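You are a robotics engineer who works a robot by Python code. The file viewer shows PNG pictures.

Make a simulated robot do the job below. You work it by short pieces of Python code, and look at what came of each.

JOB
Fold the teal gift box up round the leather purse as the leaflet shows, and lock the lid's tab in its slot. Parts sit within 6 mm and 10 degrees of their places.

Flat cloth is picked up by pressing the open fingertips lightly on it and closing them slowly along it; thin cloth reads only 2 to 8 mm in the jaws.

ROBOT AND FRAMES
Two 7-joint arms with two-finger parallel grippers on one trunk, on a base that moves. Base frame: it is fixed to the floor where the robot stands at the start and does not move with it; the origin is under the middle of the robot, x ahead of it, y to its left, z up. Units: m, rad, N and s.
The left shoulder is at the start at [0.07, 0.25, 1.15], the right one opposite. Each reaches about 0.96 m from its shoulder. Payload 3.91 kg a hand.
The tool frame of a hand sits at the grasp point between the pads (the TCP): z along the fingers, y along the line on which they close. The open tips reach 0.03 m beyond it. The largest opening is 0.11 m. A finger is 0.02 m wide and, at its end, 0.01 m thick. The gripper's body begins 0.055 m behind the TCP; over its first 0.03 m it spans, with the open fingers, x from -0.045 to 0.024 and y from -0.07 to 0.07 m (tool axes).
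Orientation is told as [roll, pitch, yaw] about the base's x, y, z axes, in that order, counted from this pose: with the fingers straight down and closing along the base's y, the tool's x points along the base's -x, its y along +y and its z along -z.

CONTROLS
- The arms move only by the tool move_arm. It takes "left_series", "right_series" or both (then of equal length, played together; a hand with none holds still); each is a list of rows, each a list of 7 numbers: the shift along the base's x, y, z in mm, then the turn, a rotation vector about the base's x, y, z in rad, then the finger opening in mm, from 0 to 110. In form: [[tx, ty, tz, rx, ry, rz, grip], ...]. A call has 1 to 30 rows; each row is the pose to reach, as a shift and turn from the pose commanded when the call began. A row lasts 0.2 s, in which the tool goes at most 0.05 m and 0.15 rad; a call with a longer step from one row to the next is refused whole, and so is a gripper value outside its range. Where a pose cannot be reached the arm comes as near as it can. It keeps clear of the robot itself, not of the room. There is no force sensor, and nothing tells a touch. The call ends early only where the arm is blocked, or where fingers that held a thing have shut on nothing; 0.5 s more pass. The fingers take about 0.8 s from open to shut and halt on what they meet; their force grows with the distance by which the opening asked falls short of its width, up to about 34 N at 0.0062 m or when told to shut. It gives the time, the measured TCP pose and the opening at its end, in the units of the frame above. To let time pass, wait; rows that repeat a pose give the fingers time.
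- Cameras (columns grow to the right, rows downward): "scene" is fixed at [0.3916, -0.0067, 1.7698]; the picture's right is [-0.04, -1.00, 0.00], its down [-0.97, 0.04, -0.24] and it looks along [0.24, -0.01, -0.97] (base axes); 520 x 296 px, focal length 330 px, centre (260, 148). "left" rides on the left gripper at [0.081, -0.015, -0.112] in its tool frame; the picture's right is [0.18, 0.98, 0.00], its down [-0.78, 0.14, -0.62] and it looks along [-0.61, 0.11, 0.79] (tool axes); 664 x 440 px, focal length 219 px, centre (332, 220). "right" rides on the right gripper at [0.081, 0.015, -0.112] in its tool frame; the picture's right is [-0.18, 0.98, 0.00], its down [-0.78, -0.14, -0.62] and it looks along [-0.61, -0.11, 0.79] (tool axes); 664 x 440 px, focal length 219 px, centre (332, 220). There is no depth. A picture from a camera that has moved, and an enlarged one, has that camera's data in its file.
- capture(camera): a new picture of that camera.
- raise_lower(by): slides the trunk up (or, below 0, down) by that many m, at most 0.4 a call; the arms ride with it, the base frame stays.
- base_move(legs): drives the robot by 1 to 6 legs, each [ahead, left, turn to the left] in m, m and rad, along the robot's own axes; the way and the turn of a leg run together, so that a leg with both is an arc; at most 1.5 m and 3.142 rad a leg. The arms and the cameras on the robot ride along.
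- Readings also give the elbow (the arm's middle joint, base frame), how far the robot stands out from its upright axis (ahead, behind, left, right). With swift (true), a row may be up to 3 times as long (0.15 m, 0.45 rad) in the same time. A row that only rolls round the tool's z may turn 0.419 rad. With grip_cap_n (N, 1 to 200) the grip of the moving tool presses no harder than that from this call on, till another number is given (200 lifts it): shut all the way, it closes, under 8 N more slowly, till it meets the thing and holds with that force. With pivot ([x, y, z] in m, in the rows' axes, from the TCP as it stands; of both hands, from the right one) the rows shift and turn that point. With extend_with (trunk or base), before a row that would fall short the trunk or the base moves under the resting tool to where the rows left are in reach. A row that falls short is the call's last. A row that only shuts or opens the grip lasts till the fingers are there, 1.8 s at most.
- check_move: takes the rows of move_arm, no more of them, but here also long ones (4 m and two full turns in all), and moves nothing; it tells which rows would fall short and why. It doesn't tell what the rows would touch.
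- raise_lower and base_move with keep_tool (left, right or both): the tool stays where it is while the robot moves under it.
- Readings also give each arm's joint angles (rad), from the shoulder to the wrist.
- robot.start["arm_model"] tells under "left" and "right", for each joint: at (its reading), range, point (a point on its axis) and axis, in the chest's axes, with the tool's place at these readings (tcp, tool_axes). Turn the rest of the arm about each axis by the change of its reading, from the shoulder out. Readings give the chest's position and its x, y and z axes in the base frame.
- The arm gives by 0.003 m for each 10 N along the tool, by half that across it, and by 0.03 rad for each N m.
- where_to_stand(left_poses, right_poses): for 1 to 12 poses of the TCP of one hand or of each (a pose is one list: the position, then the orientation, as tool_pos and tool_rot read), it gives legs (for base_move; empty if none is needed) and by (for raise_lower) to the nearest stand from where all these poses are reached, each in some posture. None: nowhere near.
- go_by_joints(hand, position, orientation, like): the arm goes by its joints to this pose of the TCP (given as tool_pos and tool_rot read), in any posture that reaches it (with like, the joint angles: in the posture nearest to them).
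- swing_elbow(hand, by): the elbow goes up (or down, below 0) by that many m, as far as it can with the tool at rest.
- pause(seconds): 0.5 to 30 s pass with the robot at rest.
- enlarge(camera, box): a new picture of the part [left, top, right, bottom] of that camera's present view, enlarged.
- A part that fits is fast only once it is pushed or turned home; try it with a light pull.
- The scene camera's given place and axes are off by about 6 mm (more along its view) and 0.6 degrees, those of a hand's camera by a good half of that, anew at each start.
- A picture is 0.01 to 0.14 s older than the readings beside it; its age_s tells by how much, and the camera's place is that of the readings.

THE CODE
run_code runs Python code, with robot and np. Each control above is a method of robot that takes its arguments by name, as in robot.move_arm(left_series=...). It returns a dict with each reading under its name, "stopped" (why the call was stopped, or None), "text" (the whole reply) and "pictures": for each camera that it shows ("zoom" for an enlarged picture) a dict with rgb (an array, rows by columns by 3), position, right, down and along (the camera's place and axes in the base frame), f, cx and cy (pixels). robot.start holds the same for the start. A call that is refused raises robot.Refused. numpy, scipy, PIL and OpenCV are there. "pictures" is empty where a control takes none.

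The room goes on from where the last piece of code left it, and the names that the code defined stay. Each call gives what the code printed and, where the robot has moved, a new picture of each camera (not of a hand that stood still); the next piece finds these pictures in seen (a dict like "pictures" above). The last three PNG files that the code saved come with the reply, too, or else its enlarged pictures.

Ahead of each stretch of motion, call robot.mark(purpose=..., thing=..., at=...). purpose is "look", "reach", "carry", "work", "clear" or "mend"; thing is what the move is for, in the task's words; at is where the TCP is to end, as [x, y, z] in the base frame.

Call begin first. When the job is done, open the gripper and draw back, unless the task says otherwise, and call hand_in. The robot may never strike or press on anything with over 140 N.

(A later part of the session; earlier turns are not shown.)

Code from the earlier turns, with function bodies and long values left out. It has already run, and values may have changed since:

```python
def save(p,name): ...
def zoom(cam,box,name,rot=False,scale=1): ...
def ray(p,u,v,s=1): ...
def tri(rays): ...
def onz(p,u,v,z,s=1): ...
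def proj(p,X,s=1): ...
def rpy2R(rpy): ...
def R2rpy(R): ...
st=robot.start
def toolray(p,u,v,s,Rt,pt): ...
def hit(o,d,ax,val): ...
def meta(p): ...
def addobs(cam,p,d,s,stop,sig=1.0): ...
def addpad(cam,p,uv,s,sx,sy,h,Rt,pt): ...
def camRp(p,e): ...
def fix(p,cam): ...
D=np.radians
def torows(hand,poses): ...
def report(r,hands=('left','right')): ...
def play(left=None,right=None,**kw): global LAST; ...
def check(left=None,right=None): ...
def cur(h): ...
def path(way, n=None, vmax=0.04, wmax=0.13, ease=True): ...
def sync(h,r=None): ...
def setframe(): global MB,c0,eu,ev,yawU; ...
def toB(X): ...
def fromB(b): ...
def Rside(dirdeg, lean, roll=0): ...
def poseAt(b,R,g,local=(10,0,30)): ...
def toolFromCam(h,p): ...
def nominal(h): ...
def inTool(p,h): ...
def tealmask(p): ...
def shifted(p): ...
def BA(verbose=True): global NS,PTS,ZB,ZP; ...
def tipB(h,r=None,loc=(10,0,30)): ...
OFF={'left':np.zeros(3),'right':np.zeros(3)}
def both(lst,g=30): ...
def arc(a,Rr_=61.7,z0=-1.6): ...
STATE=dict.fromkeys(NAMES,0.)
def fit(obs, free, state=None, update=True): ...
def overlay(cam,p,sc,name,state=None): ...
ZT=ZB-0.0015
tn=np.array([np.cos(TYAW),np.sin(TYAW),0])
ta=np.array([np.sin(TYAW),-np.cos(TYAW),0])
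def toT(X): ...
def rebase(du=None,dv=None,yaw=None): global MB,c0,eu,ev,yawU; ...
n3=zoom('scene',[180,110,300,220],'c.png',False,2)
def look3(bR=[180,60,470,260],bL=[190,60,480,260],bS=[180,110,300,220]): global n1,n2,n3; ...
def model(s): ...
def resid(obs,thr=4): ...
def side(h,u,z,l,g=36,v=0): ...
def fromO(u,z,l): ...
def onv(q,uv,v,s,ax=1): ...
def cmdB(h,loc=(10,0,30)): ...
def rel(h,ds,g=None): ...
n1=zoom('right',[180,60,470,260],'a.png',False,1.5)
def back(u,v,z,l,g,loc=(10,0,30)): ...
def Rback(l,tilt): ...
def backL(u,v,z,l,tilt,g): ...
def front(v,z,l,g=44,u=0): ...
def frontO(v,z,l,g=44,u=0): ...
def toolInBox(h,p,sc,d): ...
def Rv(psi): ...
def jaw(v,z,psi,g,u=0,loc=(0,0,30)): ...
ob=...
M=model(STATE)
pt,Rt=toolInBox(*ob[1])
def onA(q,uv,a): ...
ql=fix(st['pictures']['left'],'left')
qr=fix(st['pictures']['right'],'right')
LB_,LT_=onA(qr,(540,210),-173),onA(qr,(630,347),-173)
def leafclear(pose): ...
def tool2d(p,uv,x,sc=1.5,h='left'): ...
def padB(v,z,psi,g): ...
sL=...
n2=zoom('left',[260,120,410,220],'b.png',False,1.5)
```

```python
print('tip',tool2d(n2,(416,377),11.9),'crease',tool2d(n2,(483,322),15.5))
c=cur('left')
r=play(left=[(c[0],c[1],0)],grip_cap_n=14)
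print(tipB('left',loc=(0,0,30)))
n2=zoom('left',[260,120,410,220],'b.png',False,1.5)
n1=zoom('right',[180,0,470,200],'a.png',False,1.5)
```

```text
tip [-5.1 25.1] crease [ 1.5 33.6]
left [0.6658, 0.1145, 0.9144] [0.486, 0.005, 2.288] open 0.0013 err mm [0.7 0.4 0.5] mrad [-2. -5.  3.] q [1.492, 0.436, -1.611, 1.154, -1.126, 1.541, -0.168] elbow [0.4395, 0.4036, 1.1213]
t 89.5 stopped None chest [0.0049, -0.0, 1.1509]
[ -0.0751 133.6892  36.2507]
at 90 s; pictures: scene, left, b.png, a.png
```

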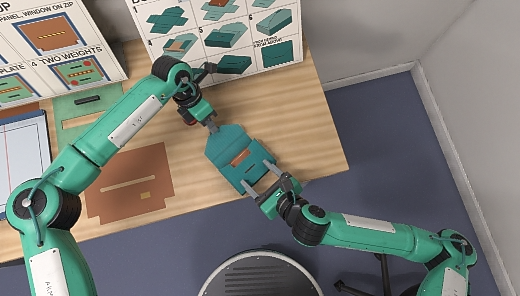

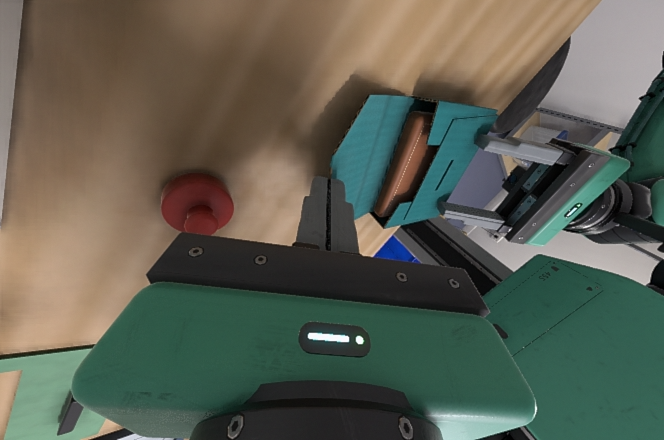

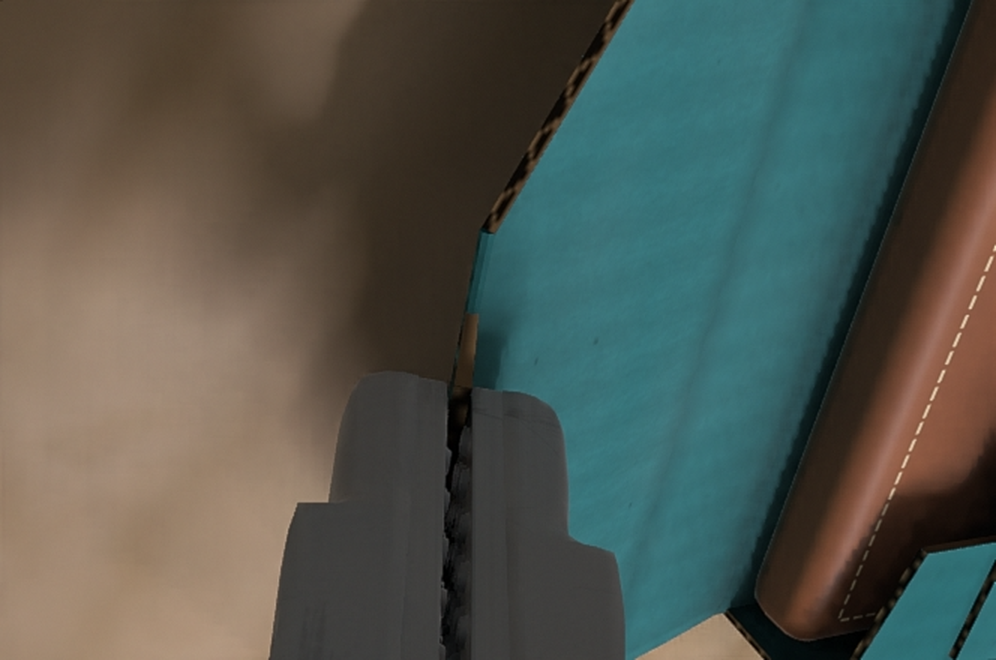

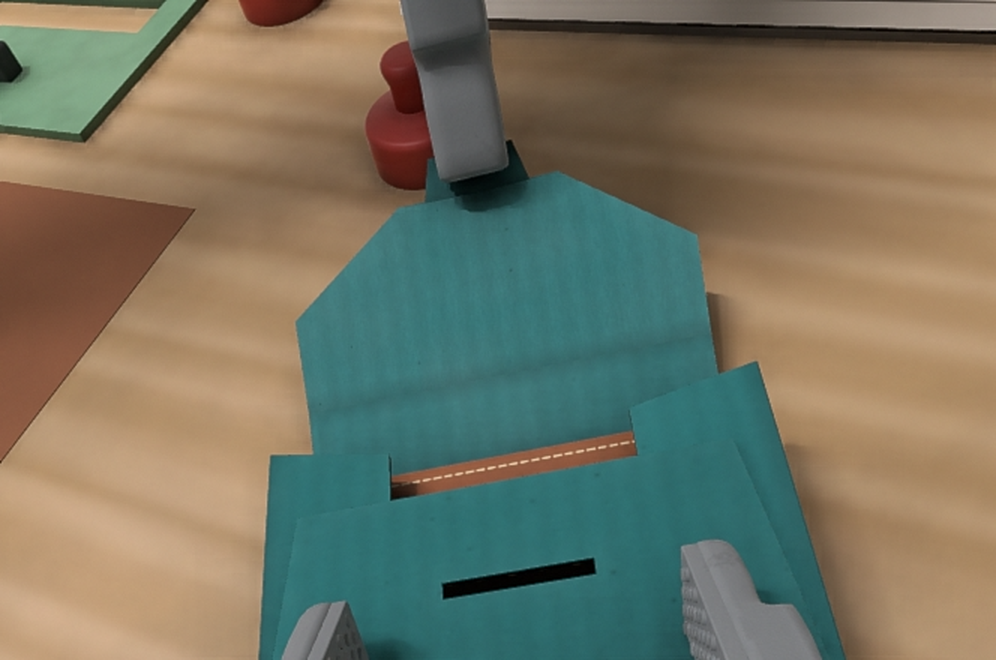

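```python
print('crease',tool2d(n2,(472,314),16.3))
Cc=cmdB('left',(0,0,35.2));print(Cc)
def atC(C,psi,g): return poseAt(C,Rv(psi),g,(0,0,35.2))
hb=np.array([0,45.8,-0.75])+(Cc-np.array([0,131.3,31.7]))
sL=[]
for t in np.array([0.05,0.15,0.27,0.39,0.51,0.63,0.75,0.86,0.95,1]):
    b=20.8+(10-20.8)*t;sL.append(atC(hb+91.3*np.array([0,np.cos(D(b)),np.sin(D(b))]),62+66*t,0))
check(left=sL)
r=play(left=sL)
if r['stopped']: sync('left')
print(tipB('left',loc=(0,0,35.2)))
n2=zoom('left',[260,120,410,220],'b.png',False,1.5)
```

```text
crease [ 0.1 33.3]
[ -0.4    130.3196  31.1602]
every row is in reach
left [0.6413, 0.0907, 0.8959] [-0.671, 0.004, 2.282] open 0.0011 err mm [ 1.8 -1.2  2. ] mrad [ 2. -8. -3.] q [1.737, 0.265, -2.049, 1.686, -2.035, 1.496, 0.653] elbow [0.4569, 0.3415, 1.2054]
t 91.9 stopped None chest [0.0039, 0.0002, 1.1493]
[  1.8619 135.4854  16.7082]
at 92 s; pictures: scene, left, b.png
```

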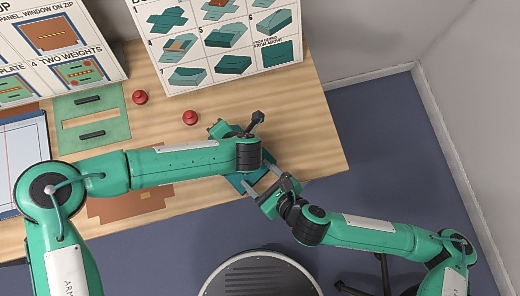

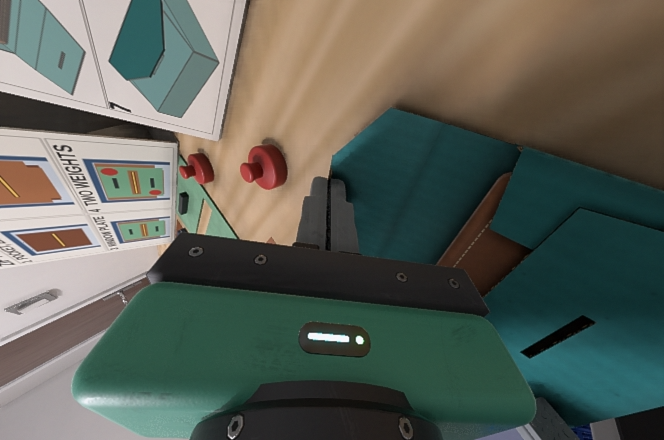

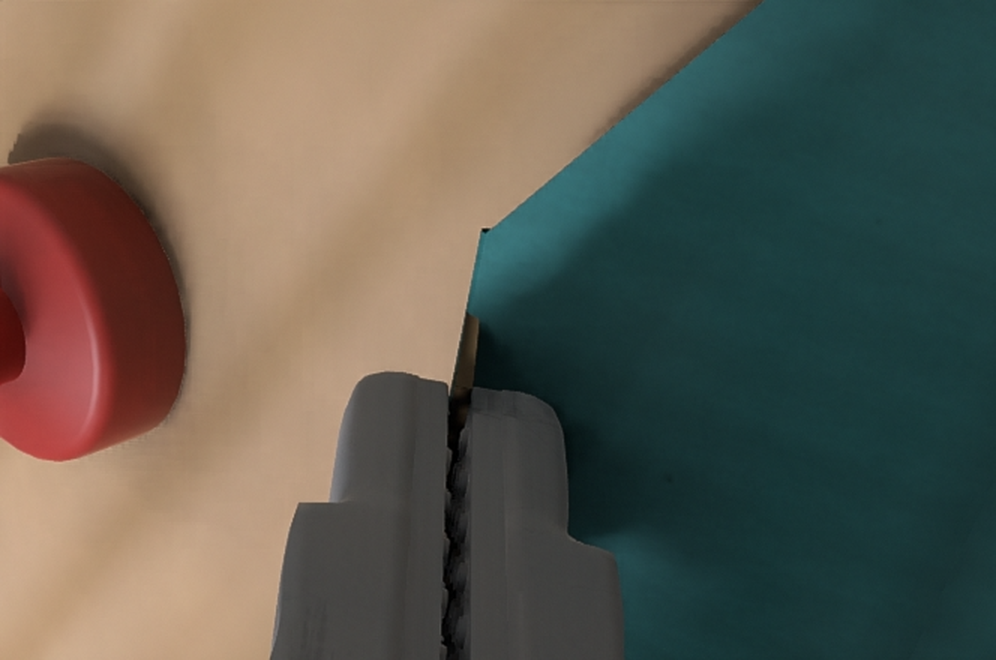

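```python
pS_=seen['left'];a=tool2d(pS_,(394,107),62,1);b=tool2d(n2,(491,231),24);print(a,b,'fold',np.degrees(np.arctan2(a[0]-b[0],a[1]-b[1])))
sL=[]
for t in [0.12,0.37,0.63,0.88,1]:
    b=10+36*t;sL.append(atC(hb+91.0*np.array([0,np.cos(D(b)),np.sin(D(b))]),128-7*t,0))
r=play(left=sL)
Cc=cmdB('left',(0,0,35.2))
def atCf(C,psi,g): return poseAt(C,Rv(psi),g,(0,g/2-2,35.2))
sL=[atCf(Cc,121,8),atCf(Cc+[0,1,1],120,14)]
sL+=path([sL[-1],jaw(135,78,92,14),jaw(152,55,62,6)],vmax=0.025)
robot.mark(purpose='reach',thing='lid of the teal gift box',at=[float(x) for x in jaw(140,15,58,0)[0]])
r=play(left=sL,grip_cap_n=200)
if r['stopped']: sync('left')
look3(bR=[180,0,470,200],bL=[240,90,480,250],bS=[180,110,300,220])
```

```text
[30.9 34.9] [ 0.7 38.1] fold 96.04850666100063
left [0.6234, 0.0779, 0.947] [-0.54, 0.002, 2.282] open 0.0008 err mm [1.4 1.1 1. ] mrad [-2. -1. -3.] q [1.805, 0.302, -1.955, 1.723, -1.862, 1.513, 0.586] elbow [0.4478, 0.349, 1.2284]
t 94.2 stopped None chest [0.003, -0.0009, 1.148]
left [0.6803, 0.1273, 0.9317] [0.491, 0.002, 2.286] open 0.0053 err mm [ 0.1  0.1 -1.4] mrad [-3.  0.  1.] q [1.525, 0.429, -1.616, 1.093, -1.098, 1.588, -0.208] elbow [0.4408, 0.3986, 1.1321]
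t 97.0 stopped None chest [0.0033, -0.0005, 1.148]
at 97 s; pictures: scene, left, a.png, b.png, c.png
```

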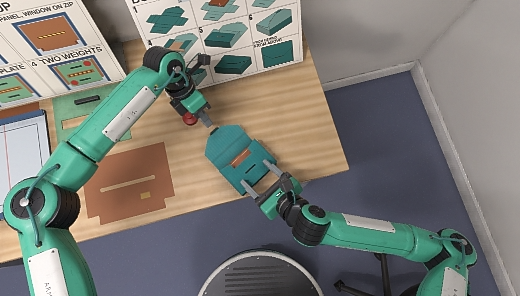

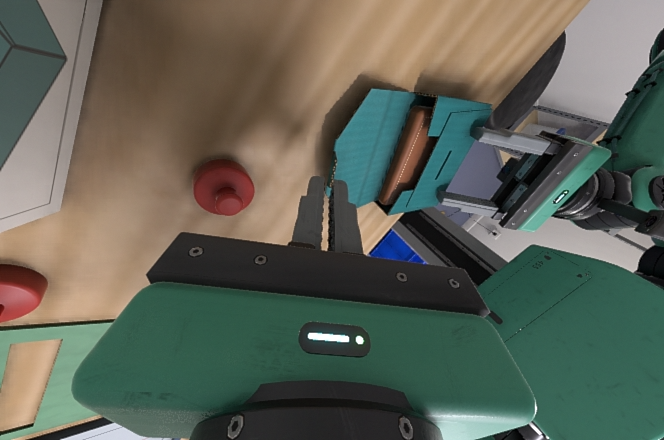

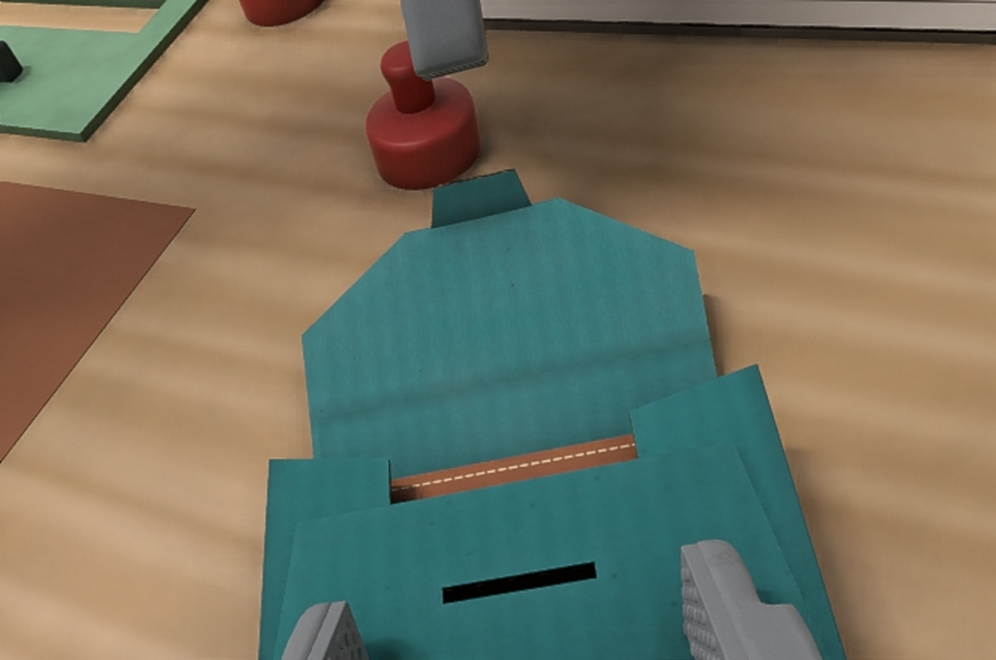

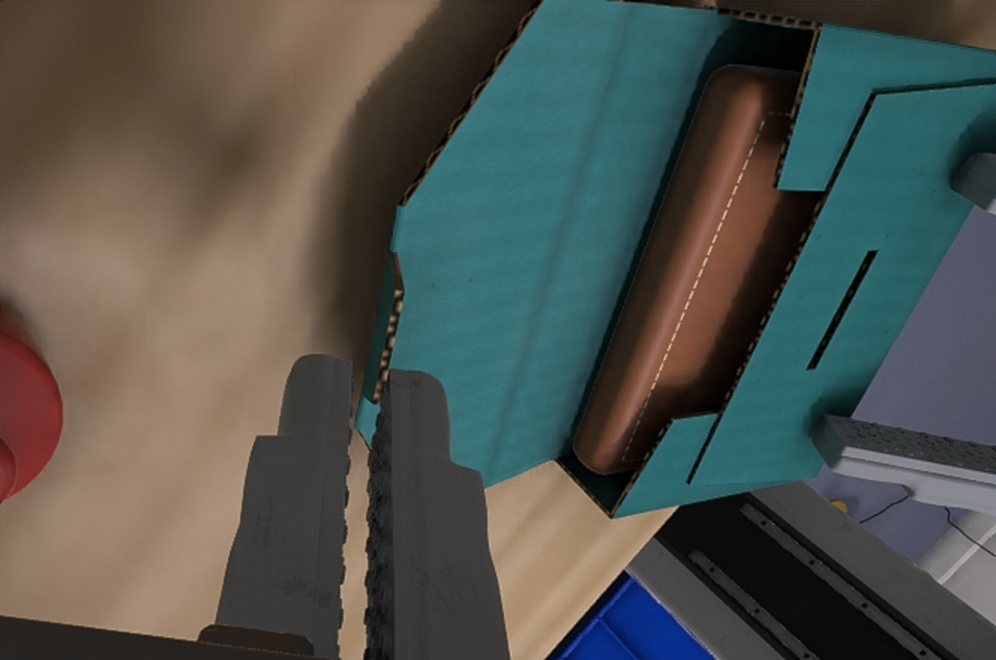

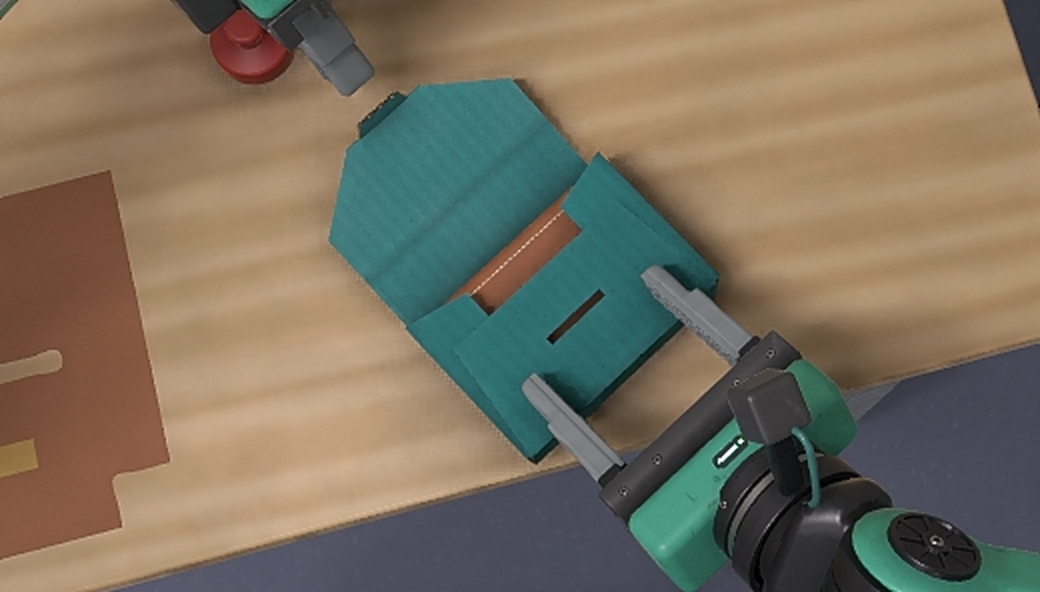

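```python
STATE.update(B1=16,B2=0,B3=60)
ob=[('right',n1,1.5,{'Bsl':(301,336),'Bsr':(693,251),'B3l':(434,187),'B3r':(514,171),'B2l':(405,232),'B2r':(560,198),'Btl':(431,228),'Btr':(531,206),'L1b':(269,460),'R1b':(758,364),'L2b':(388,459),'R2b':(631,411),'Fsbl':(442,588),'Fsar':(597,576)}),
     ('left',n2,1.5,{'B2r':(405,207),'B3r':(403,291),'Btr':(398,253),'L1b':(613,517),'R2b':(778,188),'L2b':(673,419),'F2r':(875,94),'F2l':(691,483),'R1b':(820,24),'pLb':(624,459),'pRb':(769,114)}),
    ('scene',n3,2,{'Bsl':(328,242),'Bsr':(511,78),'R1b':(599,152),'L1b':(406,327)})]
fit(ob,['du','dv','yaw','B1','B2','B3','L1','R1','F1','pu','pv']);rebase()
M=model(STATE)
for k in ['B1r','Btr','B3r']: print(k,M[k])
print(tipB('left',loc=(0,0,30)),cmdB('left',(0,0,30)),tipB('right',loc=(-10,0,30)))
z=zoom('left',[285,125,395,198],'a.png',False,1.5)
```

```text
{'du': (-0.2, 0.7), 'dv': (-3.5, 0.7), 'yaw': (0.1, 0.1), 'B1': (16.6, 2.5), 'B2': (-2.5, 3.9), 'B3': (59.5, 3.0), 'L1': (86.9, 0.6), 'R1': (83.5, 0.5), 'F1': (91.4, 0.4), 'pu': (-3.5, 0.5), 'pv': (4.4, 0.7)} rms 0.56 max 2.7
box [0.5516 0.0154 0.8516] 40.99140599148489 [ 0.3417 74.5795 -0.0075]
B1r [63.6    79.1198  9.4733]
Btr [ 16.5    136.7365  23.9188]
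B3r [ 12.9    139.6546  33.7968]
[  0.041  156.4077  53.6208] [ -0.002  156.3108  55.    ] [ -0.2386 -28.4807  32.3808]
at 97 s; pictures: a.png
```

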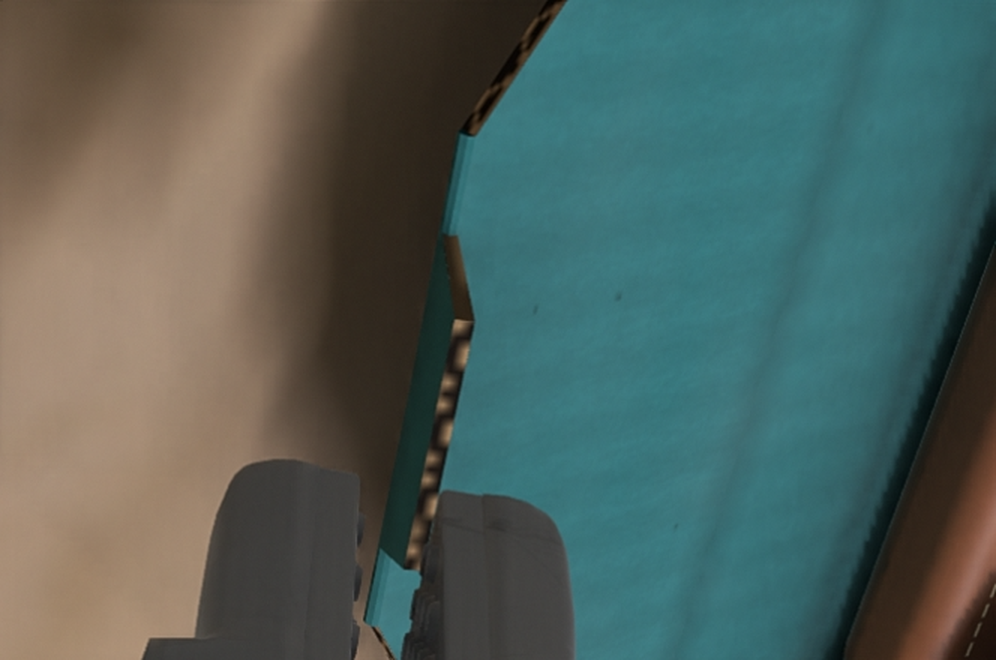

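```python
OFF['left']=np.array([-0.3,0.3,0.3])
robot.mark(purpose='work',thing="lid's tab",at=[float(x) for x in padB(131,5,96,30)[0]])
sL=path([cur('left'),padB(153,36,88,30),padB(151,20,96,30)],vmax=0.02)+[padB(150.5,11,96,30),padB(150,6.5,96,30),padB(147,5.8,96,30),padB(143,5.8,96,30),padB(139,5.8,96,30),padB(136,5.8,96,30)]
r=play(left=sL)
print(tipB('left',loc=(0,-15,30)))
n2=zoom('left',[260,120,410,220],'b.png',False,1.5)
n1=zoom('right',[180,0,470,200],'a.png',False,1.5)
```

```text
left [0.643, 0.0957, 0.8851] [-0.11, 0.005, 2.286] open 0.0304 err mm [ 2.4  2.5 -0.9] mrad [-0. -7. -0.] q [1.655, 0.412, -1.868, 1.536, -1.597, 1.333, 0.272] elbow [0.4437, 0.3963, 1.171]
t 99.7 stopped None chest [0.0037, -0.0003, 1.1446]
[ -0.4784 139.8734   5.3049]
at 100 s; pictures: scene, left, b.png, a.png
```

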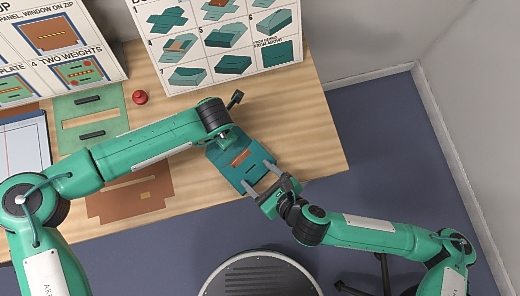

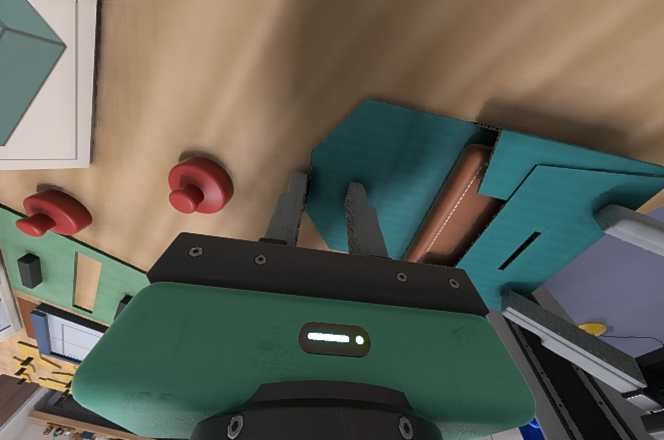

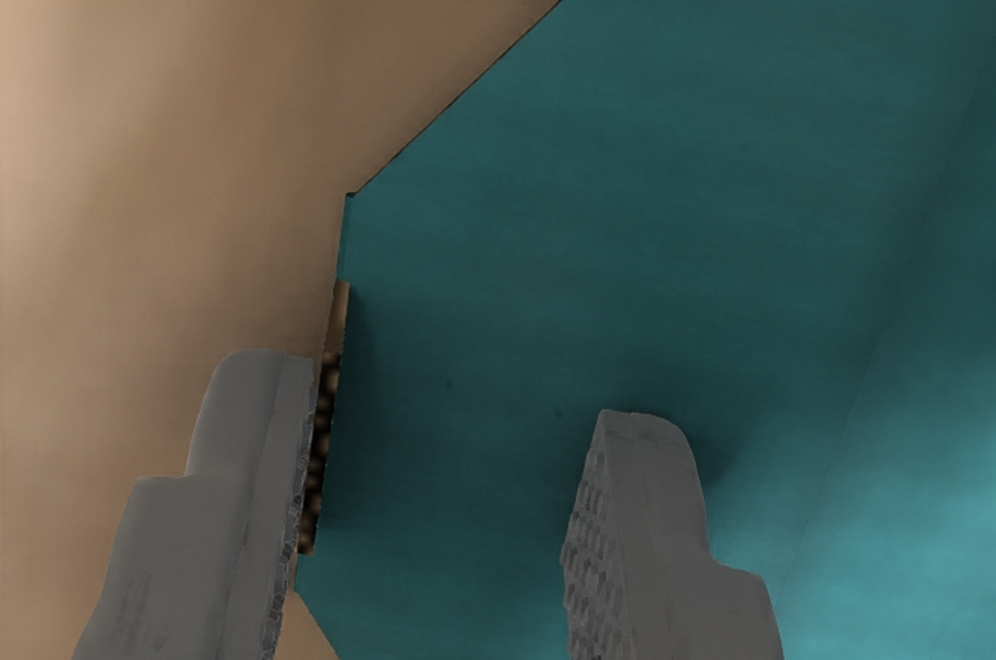

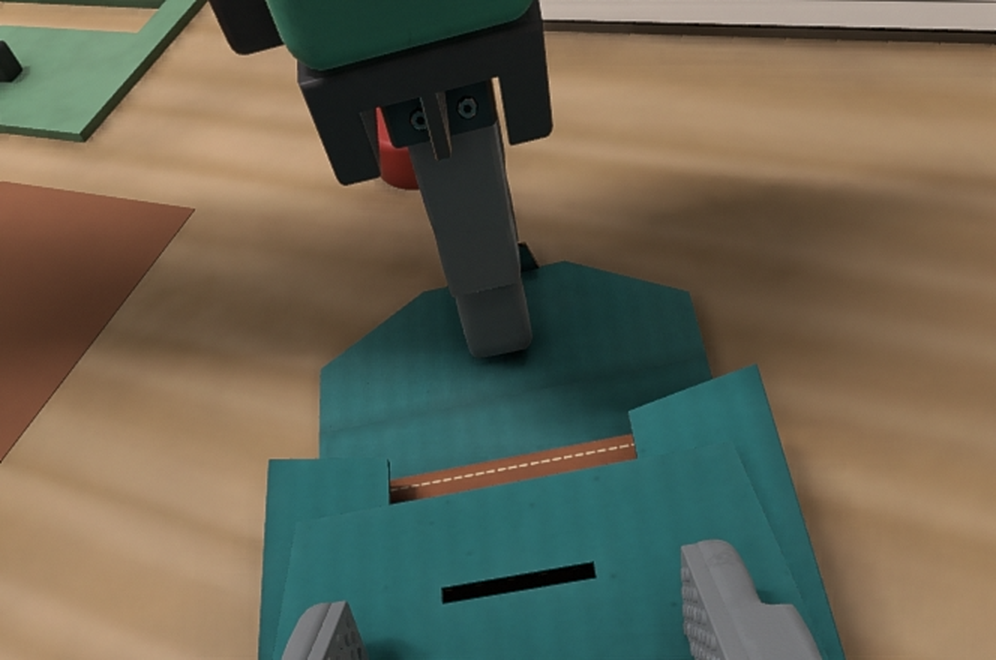

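```python
print('pad',tool2d(n2,(314,358),9.8),'crease',tool2d(n2,(343,281),17),tool2d(n2,(350,194),26),tool2d(n2,(299,590),-25),'tip',tool2d(n2,(333,352),13.4),tool2d(n2,(306,553),-12.4))
r=play(left=rel('left',[(0,-2.5,0),(0,-5.5,0),(0,-8,0)]))
print(tipB('left',loc=(0,-15,30)))
n2=zoom('left',[270,135,380,208],'b.png',False,1.5)
```

```text
pad [-16.1  29.6] crease [-14.2  34.3] [-14.8  36. ] [-14.4  34.8] tip [-14.1  24.6] [-14.   24.8]
left [0.6365, 0.0876, 0.8857] [-0.11, 0.004, 2.286] open 0.0302 err mm [ 1.9 -0.4 -0.3] mrad [ 0. -7. -0.] q [1.655, 0.405, -1.868, 1.553, -1.599, 1.333, 0.297] elbow [0.4429, 0.3933, 1.17]
t 100.6 stopped None chest [0.0035, -0.0003, 1.1446]
[  1.3437 129.654    5.9048]
at 101 s; pictures: scene, left, b.png
```

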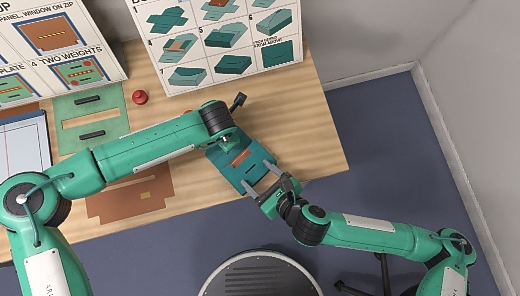

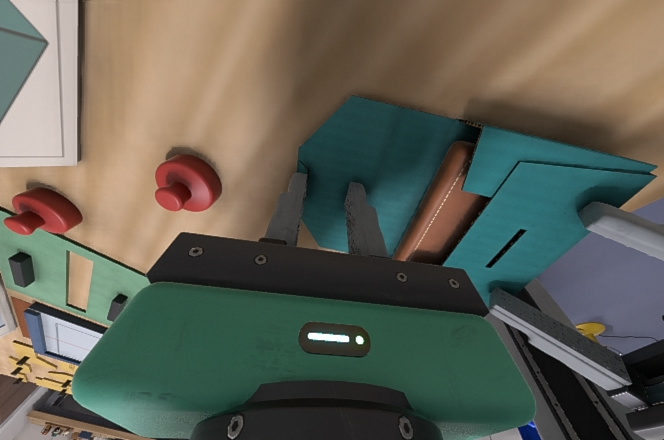

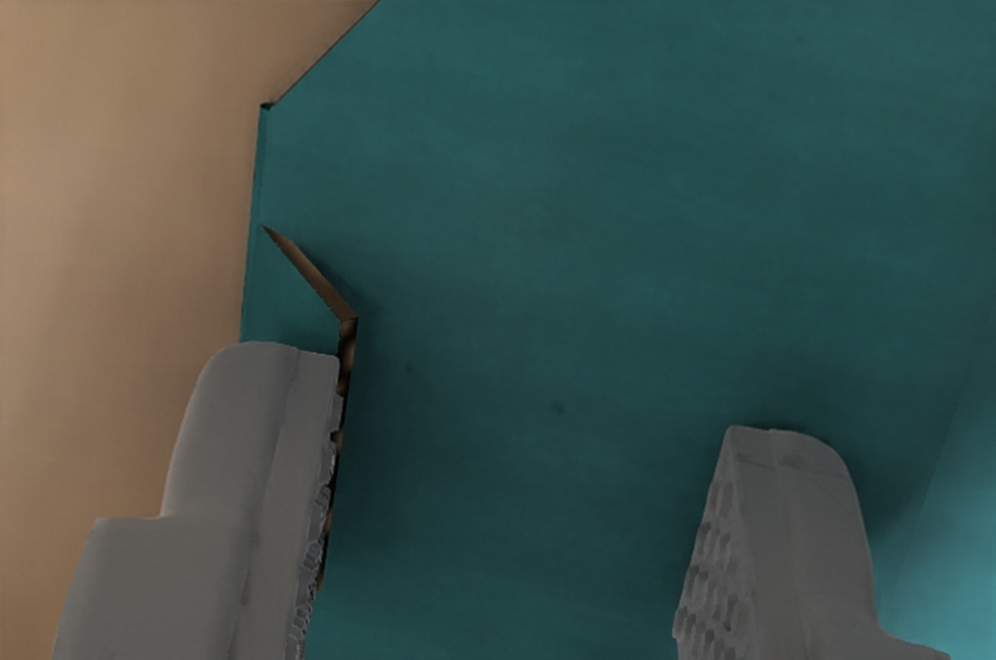

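```python
for du in (0,0.7,1.3):
    a=tool2d(n2,(263,226),16.5-du);b=tool2d(n2,(349,319),12.9-du);c=tool2d(n2,(265,104),25.5-du);d=tool2d(seen['left'],(352,96),63.6-du,1);e=tool2d(n2,(314,590),-12.9-du)
    print(du,a,b,e,c,d,'len',np.linalg.norm(b-a),'tab dir',np.degrees(np.arctan2(a[1]-b[1],b[0]-a[0])),'lid dir',np.degrees(np.arctan2(c[1]-d[1],d[0]-c[0])))
```

```text
0 [-23.3  36. ] [-15.5  29.8] [-15.4  30.1] [-24.3  38. ] [ 3.6 30.2] len 9.96393496566492 tab dir 38.48019824834301 lid dir 15.619392138710783
0.7 [-23.4  37.6] [-15.5  31.3] [-15.4  31.1] [-24.4  39.9] [ 4.1 35.4] len 10.104454463255301 tab dir 38.57125225117015 lid dir 8.972626614896393
1.3 [-23.5  39. ] [-15.6  32.5] [-15.5  32. ] [-24.5  41.5] [ 4.6 39.8] len 10.230347012687302 tab dir 39.447028966963195 lid dir 3.3433761443271375
at 101 s; pictures: none, as the robot has not moved
```

```python
robot.mark(purpose='reach',thing='lid of the teal gift box',at=[float(x) for x in jaw(153,13,58,0)[0]])
sL=[padB(133,8,96,30),padB(140,14,96,30)]
sL+=path([sL[-1],padB(146,34,92,26),jaw(143,47,80,12),jaw(160,36,64,0),jaw(154,14,58,0)],vmax=0.02)
print(leafclear(sL[-1]))
r=play(left=sL)
print(tipB('left',loc=(0,0,30)))
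look3(bR=[180,0,470,200],bL=[260,90,500,250],bS=[180,110,300,220])
```

```text
[45, 42, 53, 53]
left [0.6822, 0.1273, 0.8904] [0.555, 0.001, 2.286] open 0.0001 err mm [ 2.4  0.  -1. ] mrad [ 2. -3. -0.] q [1.466, 0.403, -1.63, 1.018, -1.065, 1.576, -0.278] elbow [0.4436, 0.3906, 1.1058]
t 102.9 stopped None chest [0.0039, -0.0002, 1.1446]
[  1.2595 156.1788  13.2796]
at 103 s; pictures: scene, left, a.png, b.png, c.png
```

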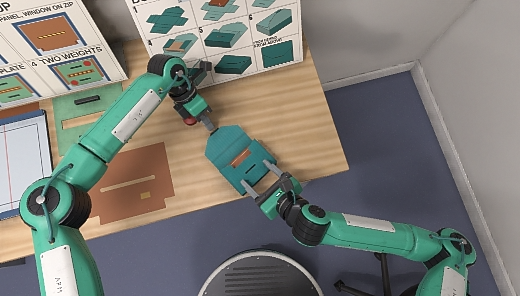

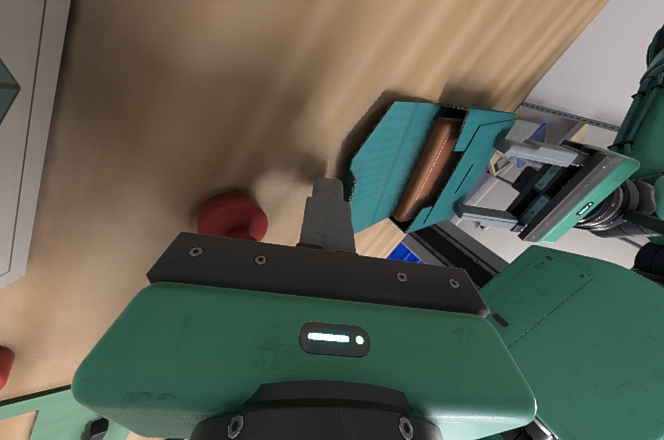

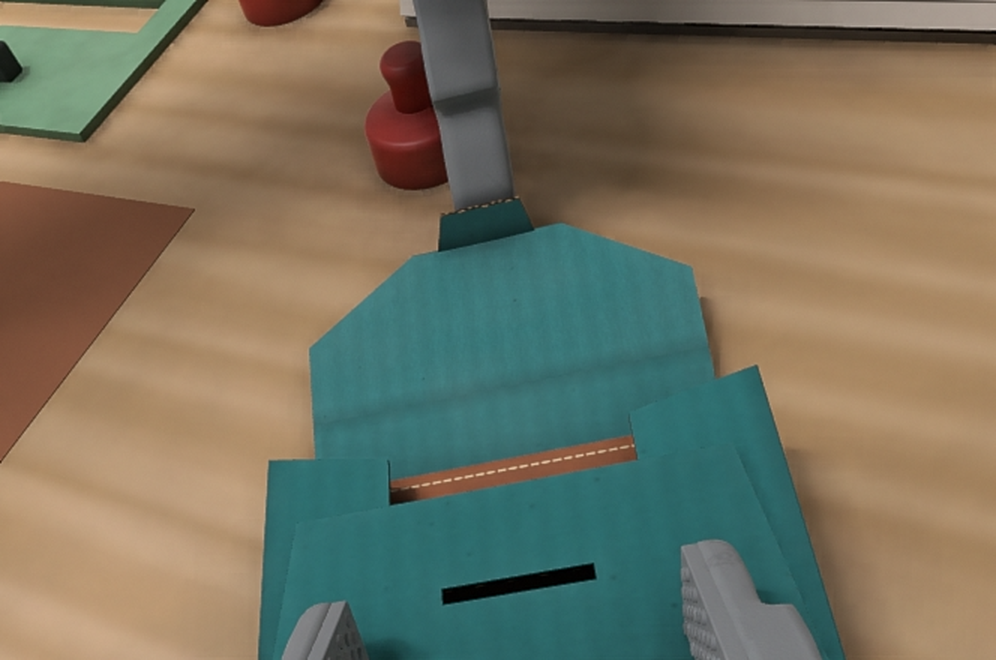

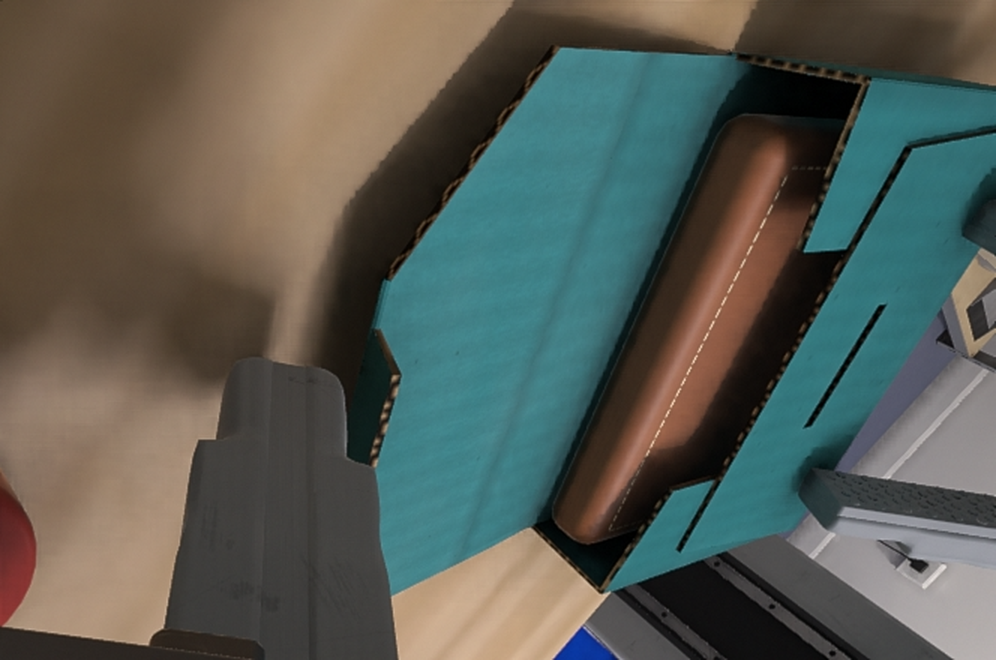

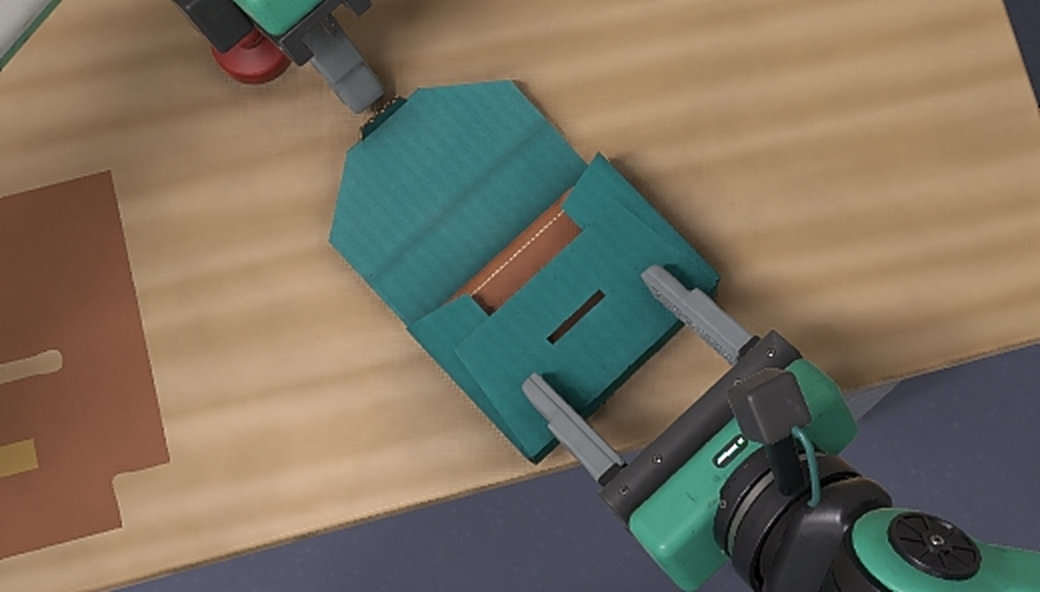

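```python
STATE.update(B1=12,B2=-2,B3=85)
ob=[('right',n1,1.5,{'Bsl':(309,349),'Bsr':(693,267),'B3l':(442,217),'B3r':(520,202),'B2l':(411,257),'B2r':(563,223),'Btl':(438,252),'Btr':(534,231),'L1b':(269,461),'R1b':(758,365),'Fsbl':(442,590),'Fsar':(597,577)}),
     ('left',n2,1.5,{'B2r':(391,281),'B3r':(401,375),'Btr':(383,331),'Bsr':(559,47),'L1b':(606,592),'R2b':(804,251),'L2b':(673,491),'F2r':(910,150),'F2l':(681,551),'R1b':(870,80),'pLb':(610,530),'pRb':(790,169)})]
fit(ob,['du','dv','B1','B2','B3','pu','pv']);rebase()
M=model(STATE)
for k in ['B1r','Btr','B3r']: print(k,M[k])
print(tool2d(n2,(379,329),15.8),tool2d(n2,(397,375),12.2),tool2d(n2,(391,281),24.8),tool2d(n2,(559,47),62.9))
```

```text
{'du': (-0.4, 0.8), 'dv': (-0.6, 0.9), 'B1': (9.4, 1.6), 'B2': (-0.7, 2.5), 'B3': (75.6, 3.2), 'pu': (-3.3, 0.4), 'pv': (5.3, 0.8)} rms 0.73 max 2.4
box [0.5508 0.0154 0.8516] 40.99140599148489 [ 0.2305 73.8572 -0.0075]
B1r [63.6    80.0537  5.4251]
Btr [ 16.5    138.7729  14.393 ]
B3r [ 12.9    139.7982  24.6419]
[15.3 36.8] [18.8 27.4] [15.3 37.1] [35.1 52.2]
at 103 s; pictures: none, as the robot has not moved
```

```python
OFF['left']=np.array([-1.0,-1.3,0.5])
robot.mark(purpose='work',thing="lid's tab",at=[float(x) for x in padB(129,2,91,30)[0]])
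sL=path([cur('left'),jaw(155,28,68,6),padB(152,34,84,28),padB(148,20,96,30)],vmax=0.02)+[padB(147.5,11,96,30),padB(146.5,6.3,96,30),padB(142,5.8,96,30),padB(137,5.8,96,30),padB(132,5.8,96,30),padB(129,5,95,30),padB(128,3,92.5,30),padB(128,1.6,91,30)]
r=play(left=sL)
print(tipB('left',loc=(0,-15,30)))
n2=zoom('left',[270,135,380,208],'b.png',False,1.5)
```

```text
left [0.6357, 0.0886, 0.8843] [-0.016, 0.001, 2.283] open 0.029 err mm [ 1.6 -0.5  0.8] mrad [-2.  0. -3.] q [1.63, 0.417, -1.843, 1.515, -1.522, 1.328, 0.229] elbow [0.4412, 0.3963, 1.1656]
t 106.3 stopped None chest [0.0038, -0.0015, 1.1473]
[  0.4724 127.5607   2.9204]
at 106 s; pictures: scene, left, b.png
```

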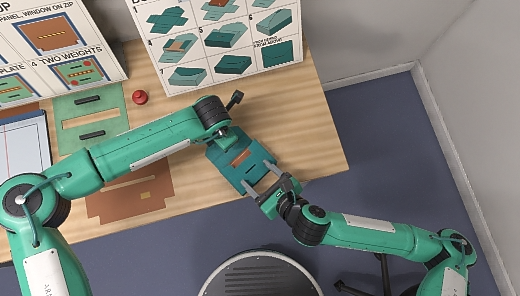

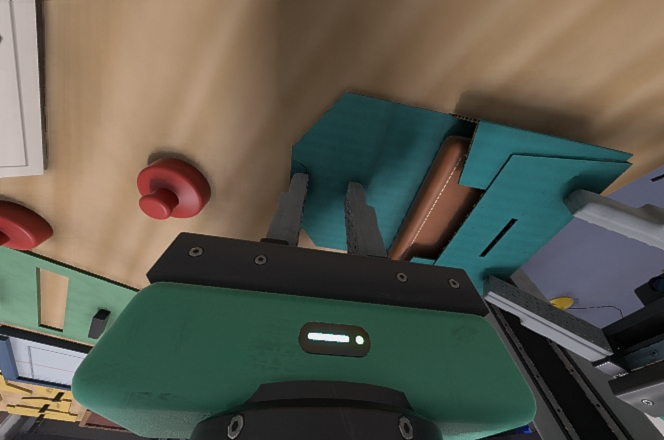

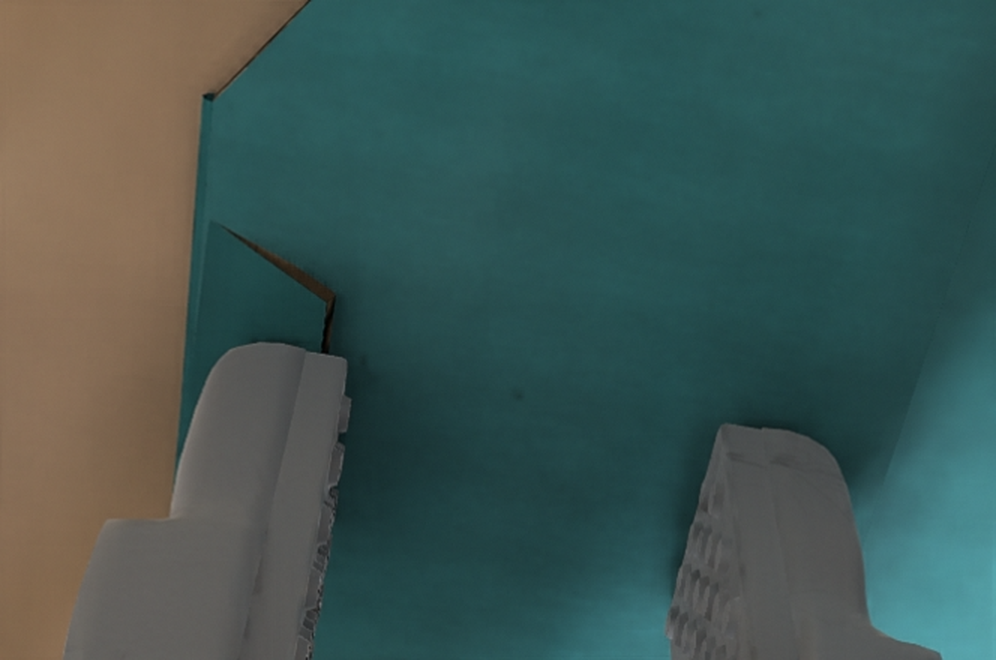

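```python
sL=[padB(128.5,0,91,30),padB(128.5,0,91,30),padB(131,5,92,30),padB(137,11,93,30),padB(145,17,91,30),padB(149,18,84,30),padB(150,15,77,32),padB(149,11,70,34),padB(147,8,64,34),padB(145,6.5,61,34)]
r=play(left=sL)
print(tipB('left',loc=(0,-17,30)))
n2=zoom('left',[260,90,440,210],'b.png',False,1.5)
n1=zoom('right',[180,0,470,200],'a.png',False,1.5)
```

```text
left [0.6603, 0.1094, 0.8932] [0.503, 0.005, 2.283] open 0.034 err mm [ 1.9 -0.8  0.1] mrad [-2. -6. -3.] q [1.485, 0.436, -1.653, 1.164, -1.098, 1.503, -0.182] elbow [0.4397, 0.4018, 1.1139]
t 108.7 stopped None chest [0.0042, -0.0013, 1.1473]
[  1.0027 144.7269   7.0979]
at 109 s; pictures: scene, left, b.png, a.png
```

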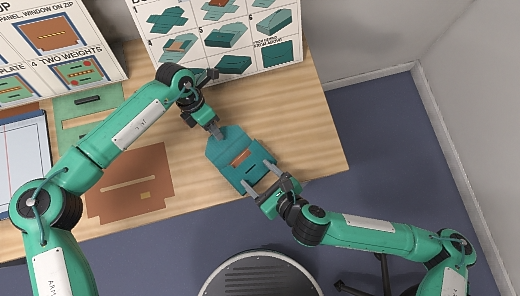

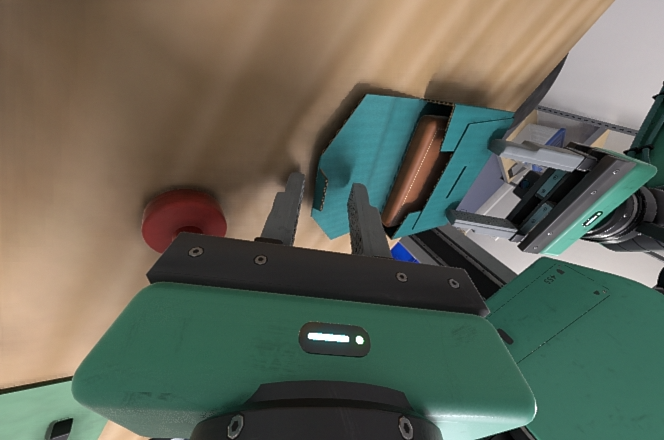

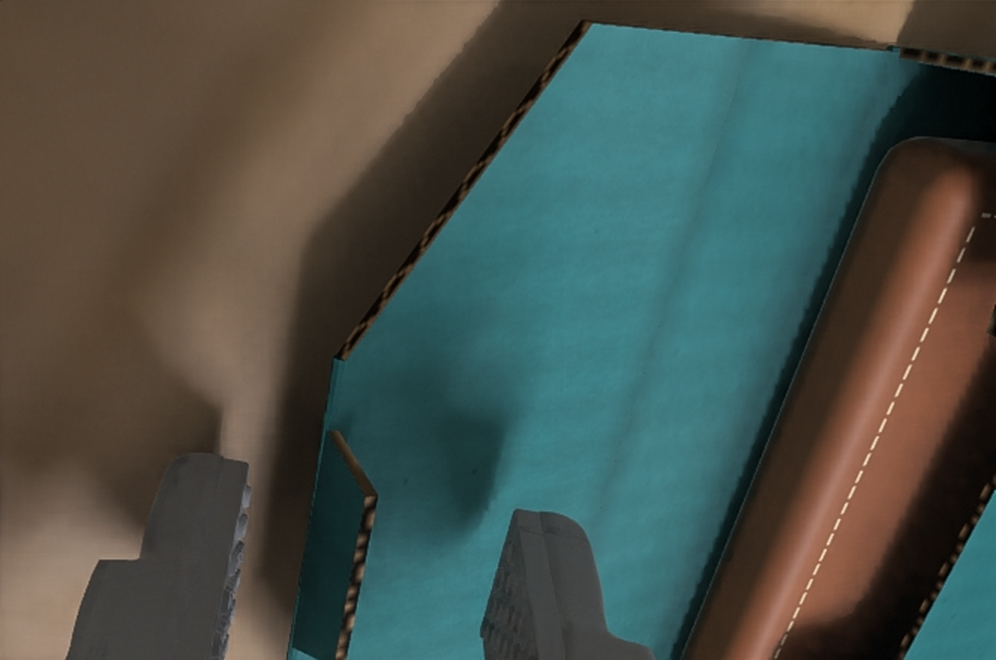

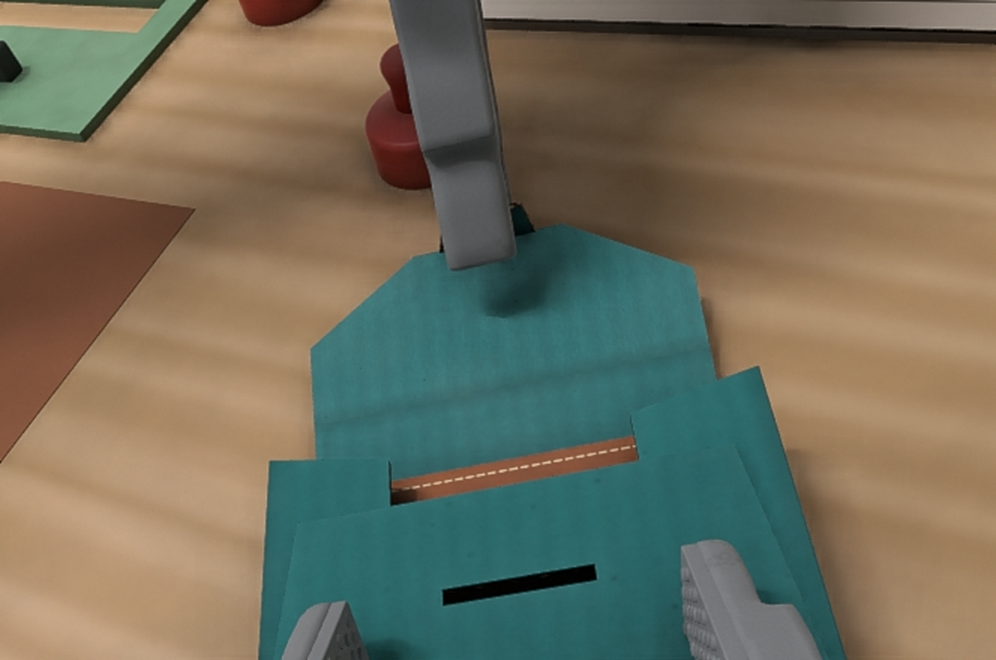

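```python
a=tool2d(n2,(335,431),15.7);b=tool2d(n2,(371,496),12.1);c=tool2d(n2,(346,361),24.7);d=tool2d(n2,(592,24),62.8)
print(a,b,c,d,'tab',180-np.degrees(np.arctan2(b[0]-a[0],a[1]-b[1]))-np.degrees(np.arctan2(d[0]-c[0],d[1]-c[1])))
OFF['left']=np.array([-1.0,-0.8,0.])
rows=[(139,6.3,60,34),(133.5,7.5,60,34),(129,13,60,34)]+[(47.3+R_*np.cos(D(b)),R_*np.sin(D(b)),psi,34) for b,R_,psi in[(18,80,60),(28,79,60),(39,78.5,60),(50,78,61),(61,77.5,62),(72,77,63),(83,76.5,64),(94,76,65),(102,75.5,66)]]
sL=[padB(*x) for x in rows]
robot.mark(purpose='work',thing='back wall and lid of the teal gift box',at=[float(x) for x in sL[-1][0]])
r=play(left=sL)
print(tipB('left',loc=(0,-17,30)),tipB('right',loc=(-10,0,30)))
look3(bR=[180,0,470,230],bL=[240,90,480,250],bS=[180,110,300,220])
```

```text
[-7.5 30.3] [-2.  21.4] [-7.5 31.4] [16.4 57.6] tab 105.91336611411054
left [0.572, 0.0351, 0.9603] [0.418, 0.004, 2.287] open 0.0343 err mm [1.1 0.9 0.5] mrad [-2. -3.  1.] q [1.621, 0.445, -1.676, 1.545, -1.115, 1.395, 0.185] elbow [0.4392, 0.4026, 1.1664]
t 111.5 stopped None chest [0.0041, -0.0013, 1.1475]
[-0.8742 32.2669 74.3589] [  0.2067 -27.9013  32.3808]
at 111 s; pictures: scene, left, a.png, b.png, c.png
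```

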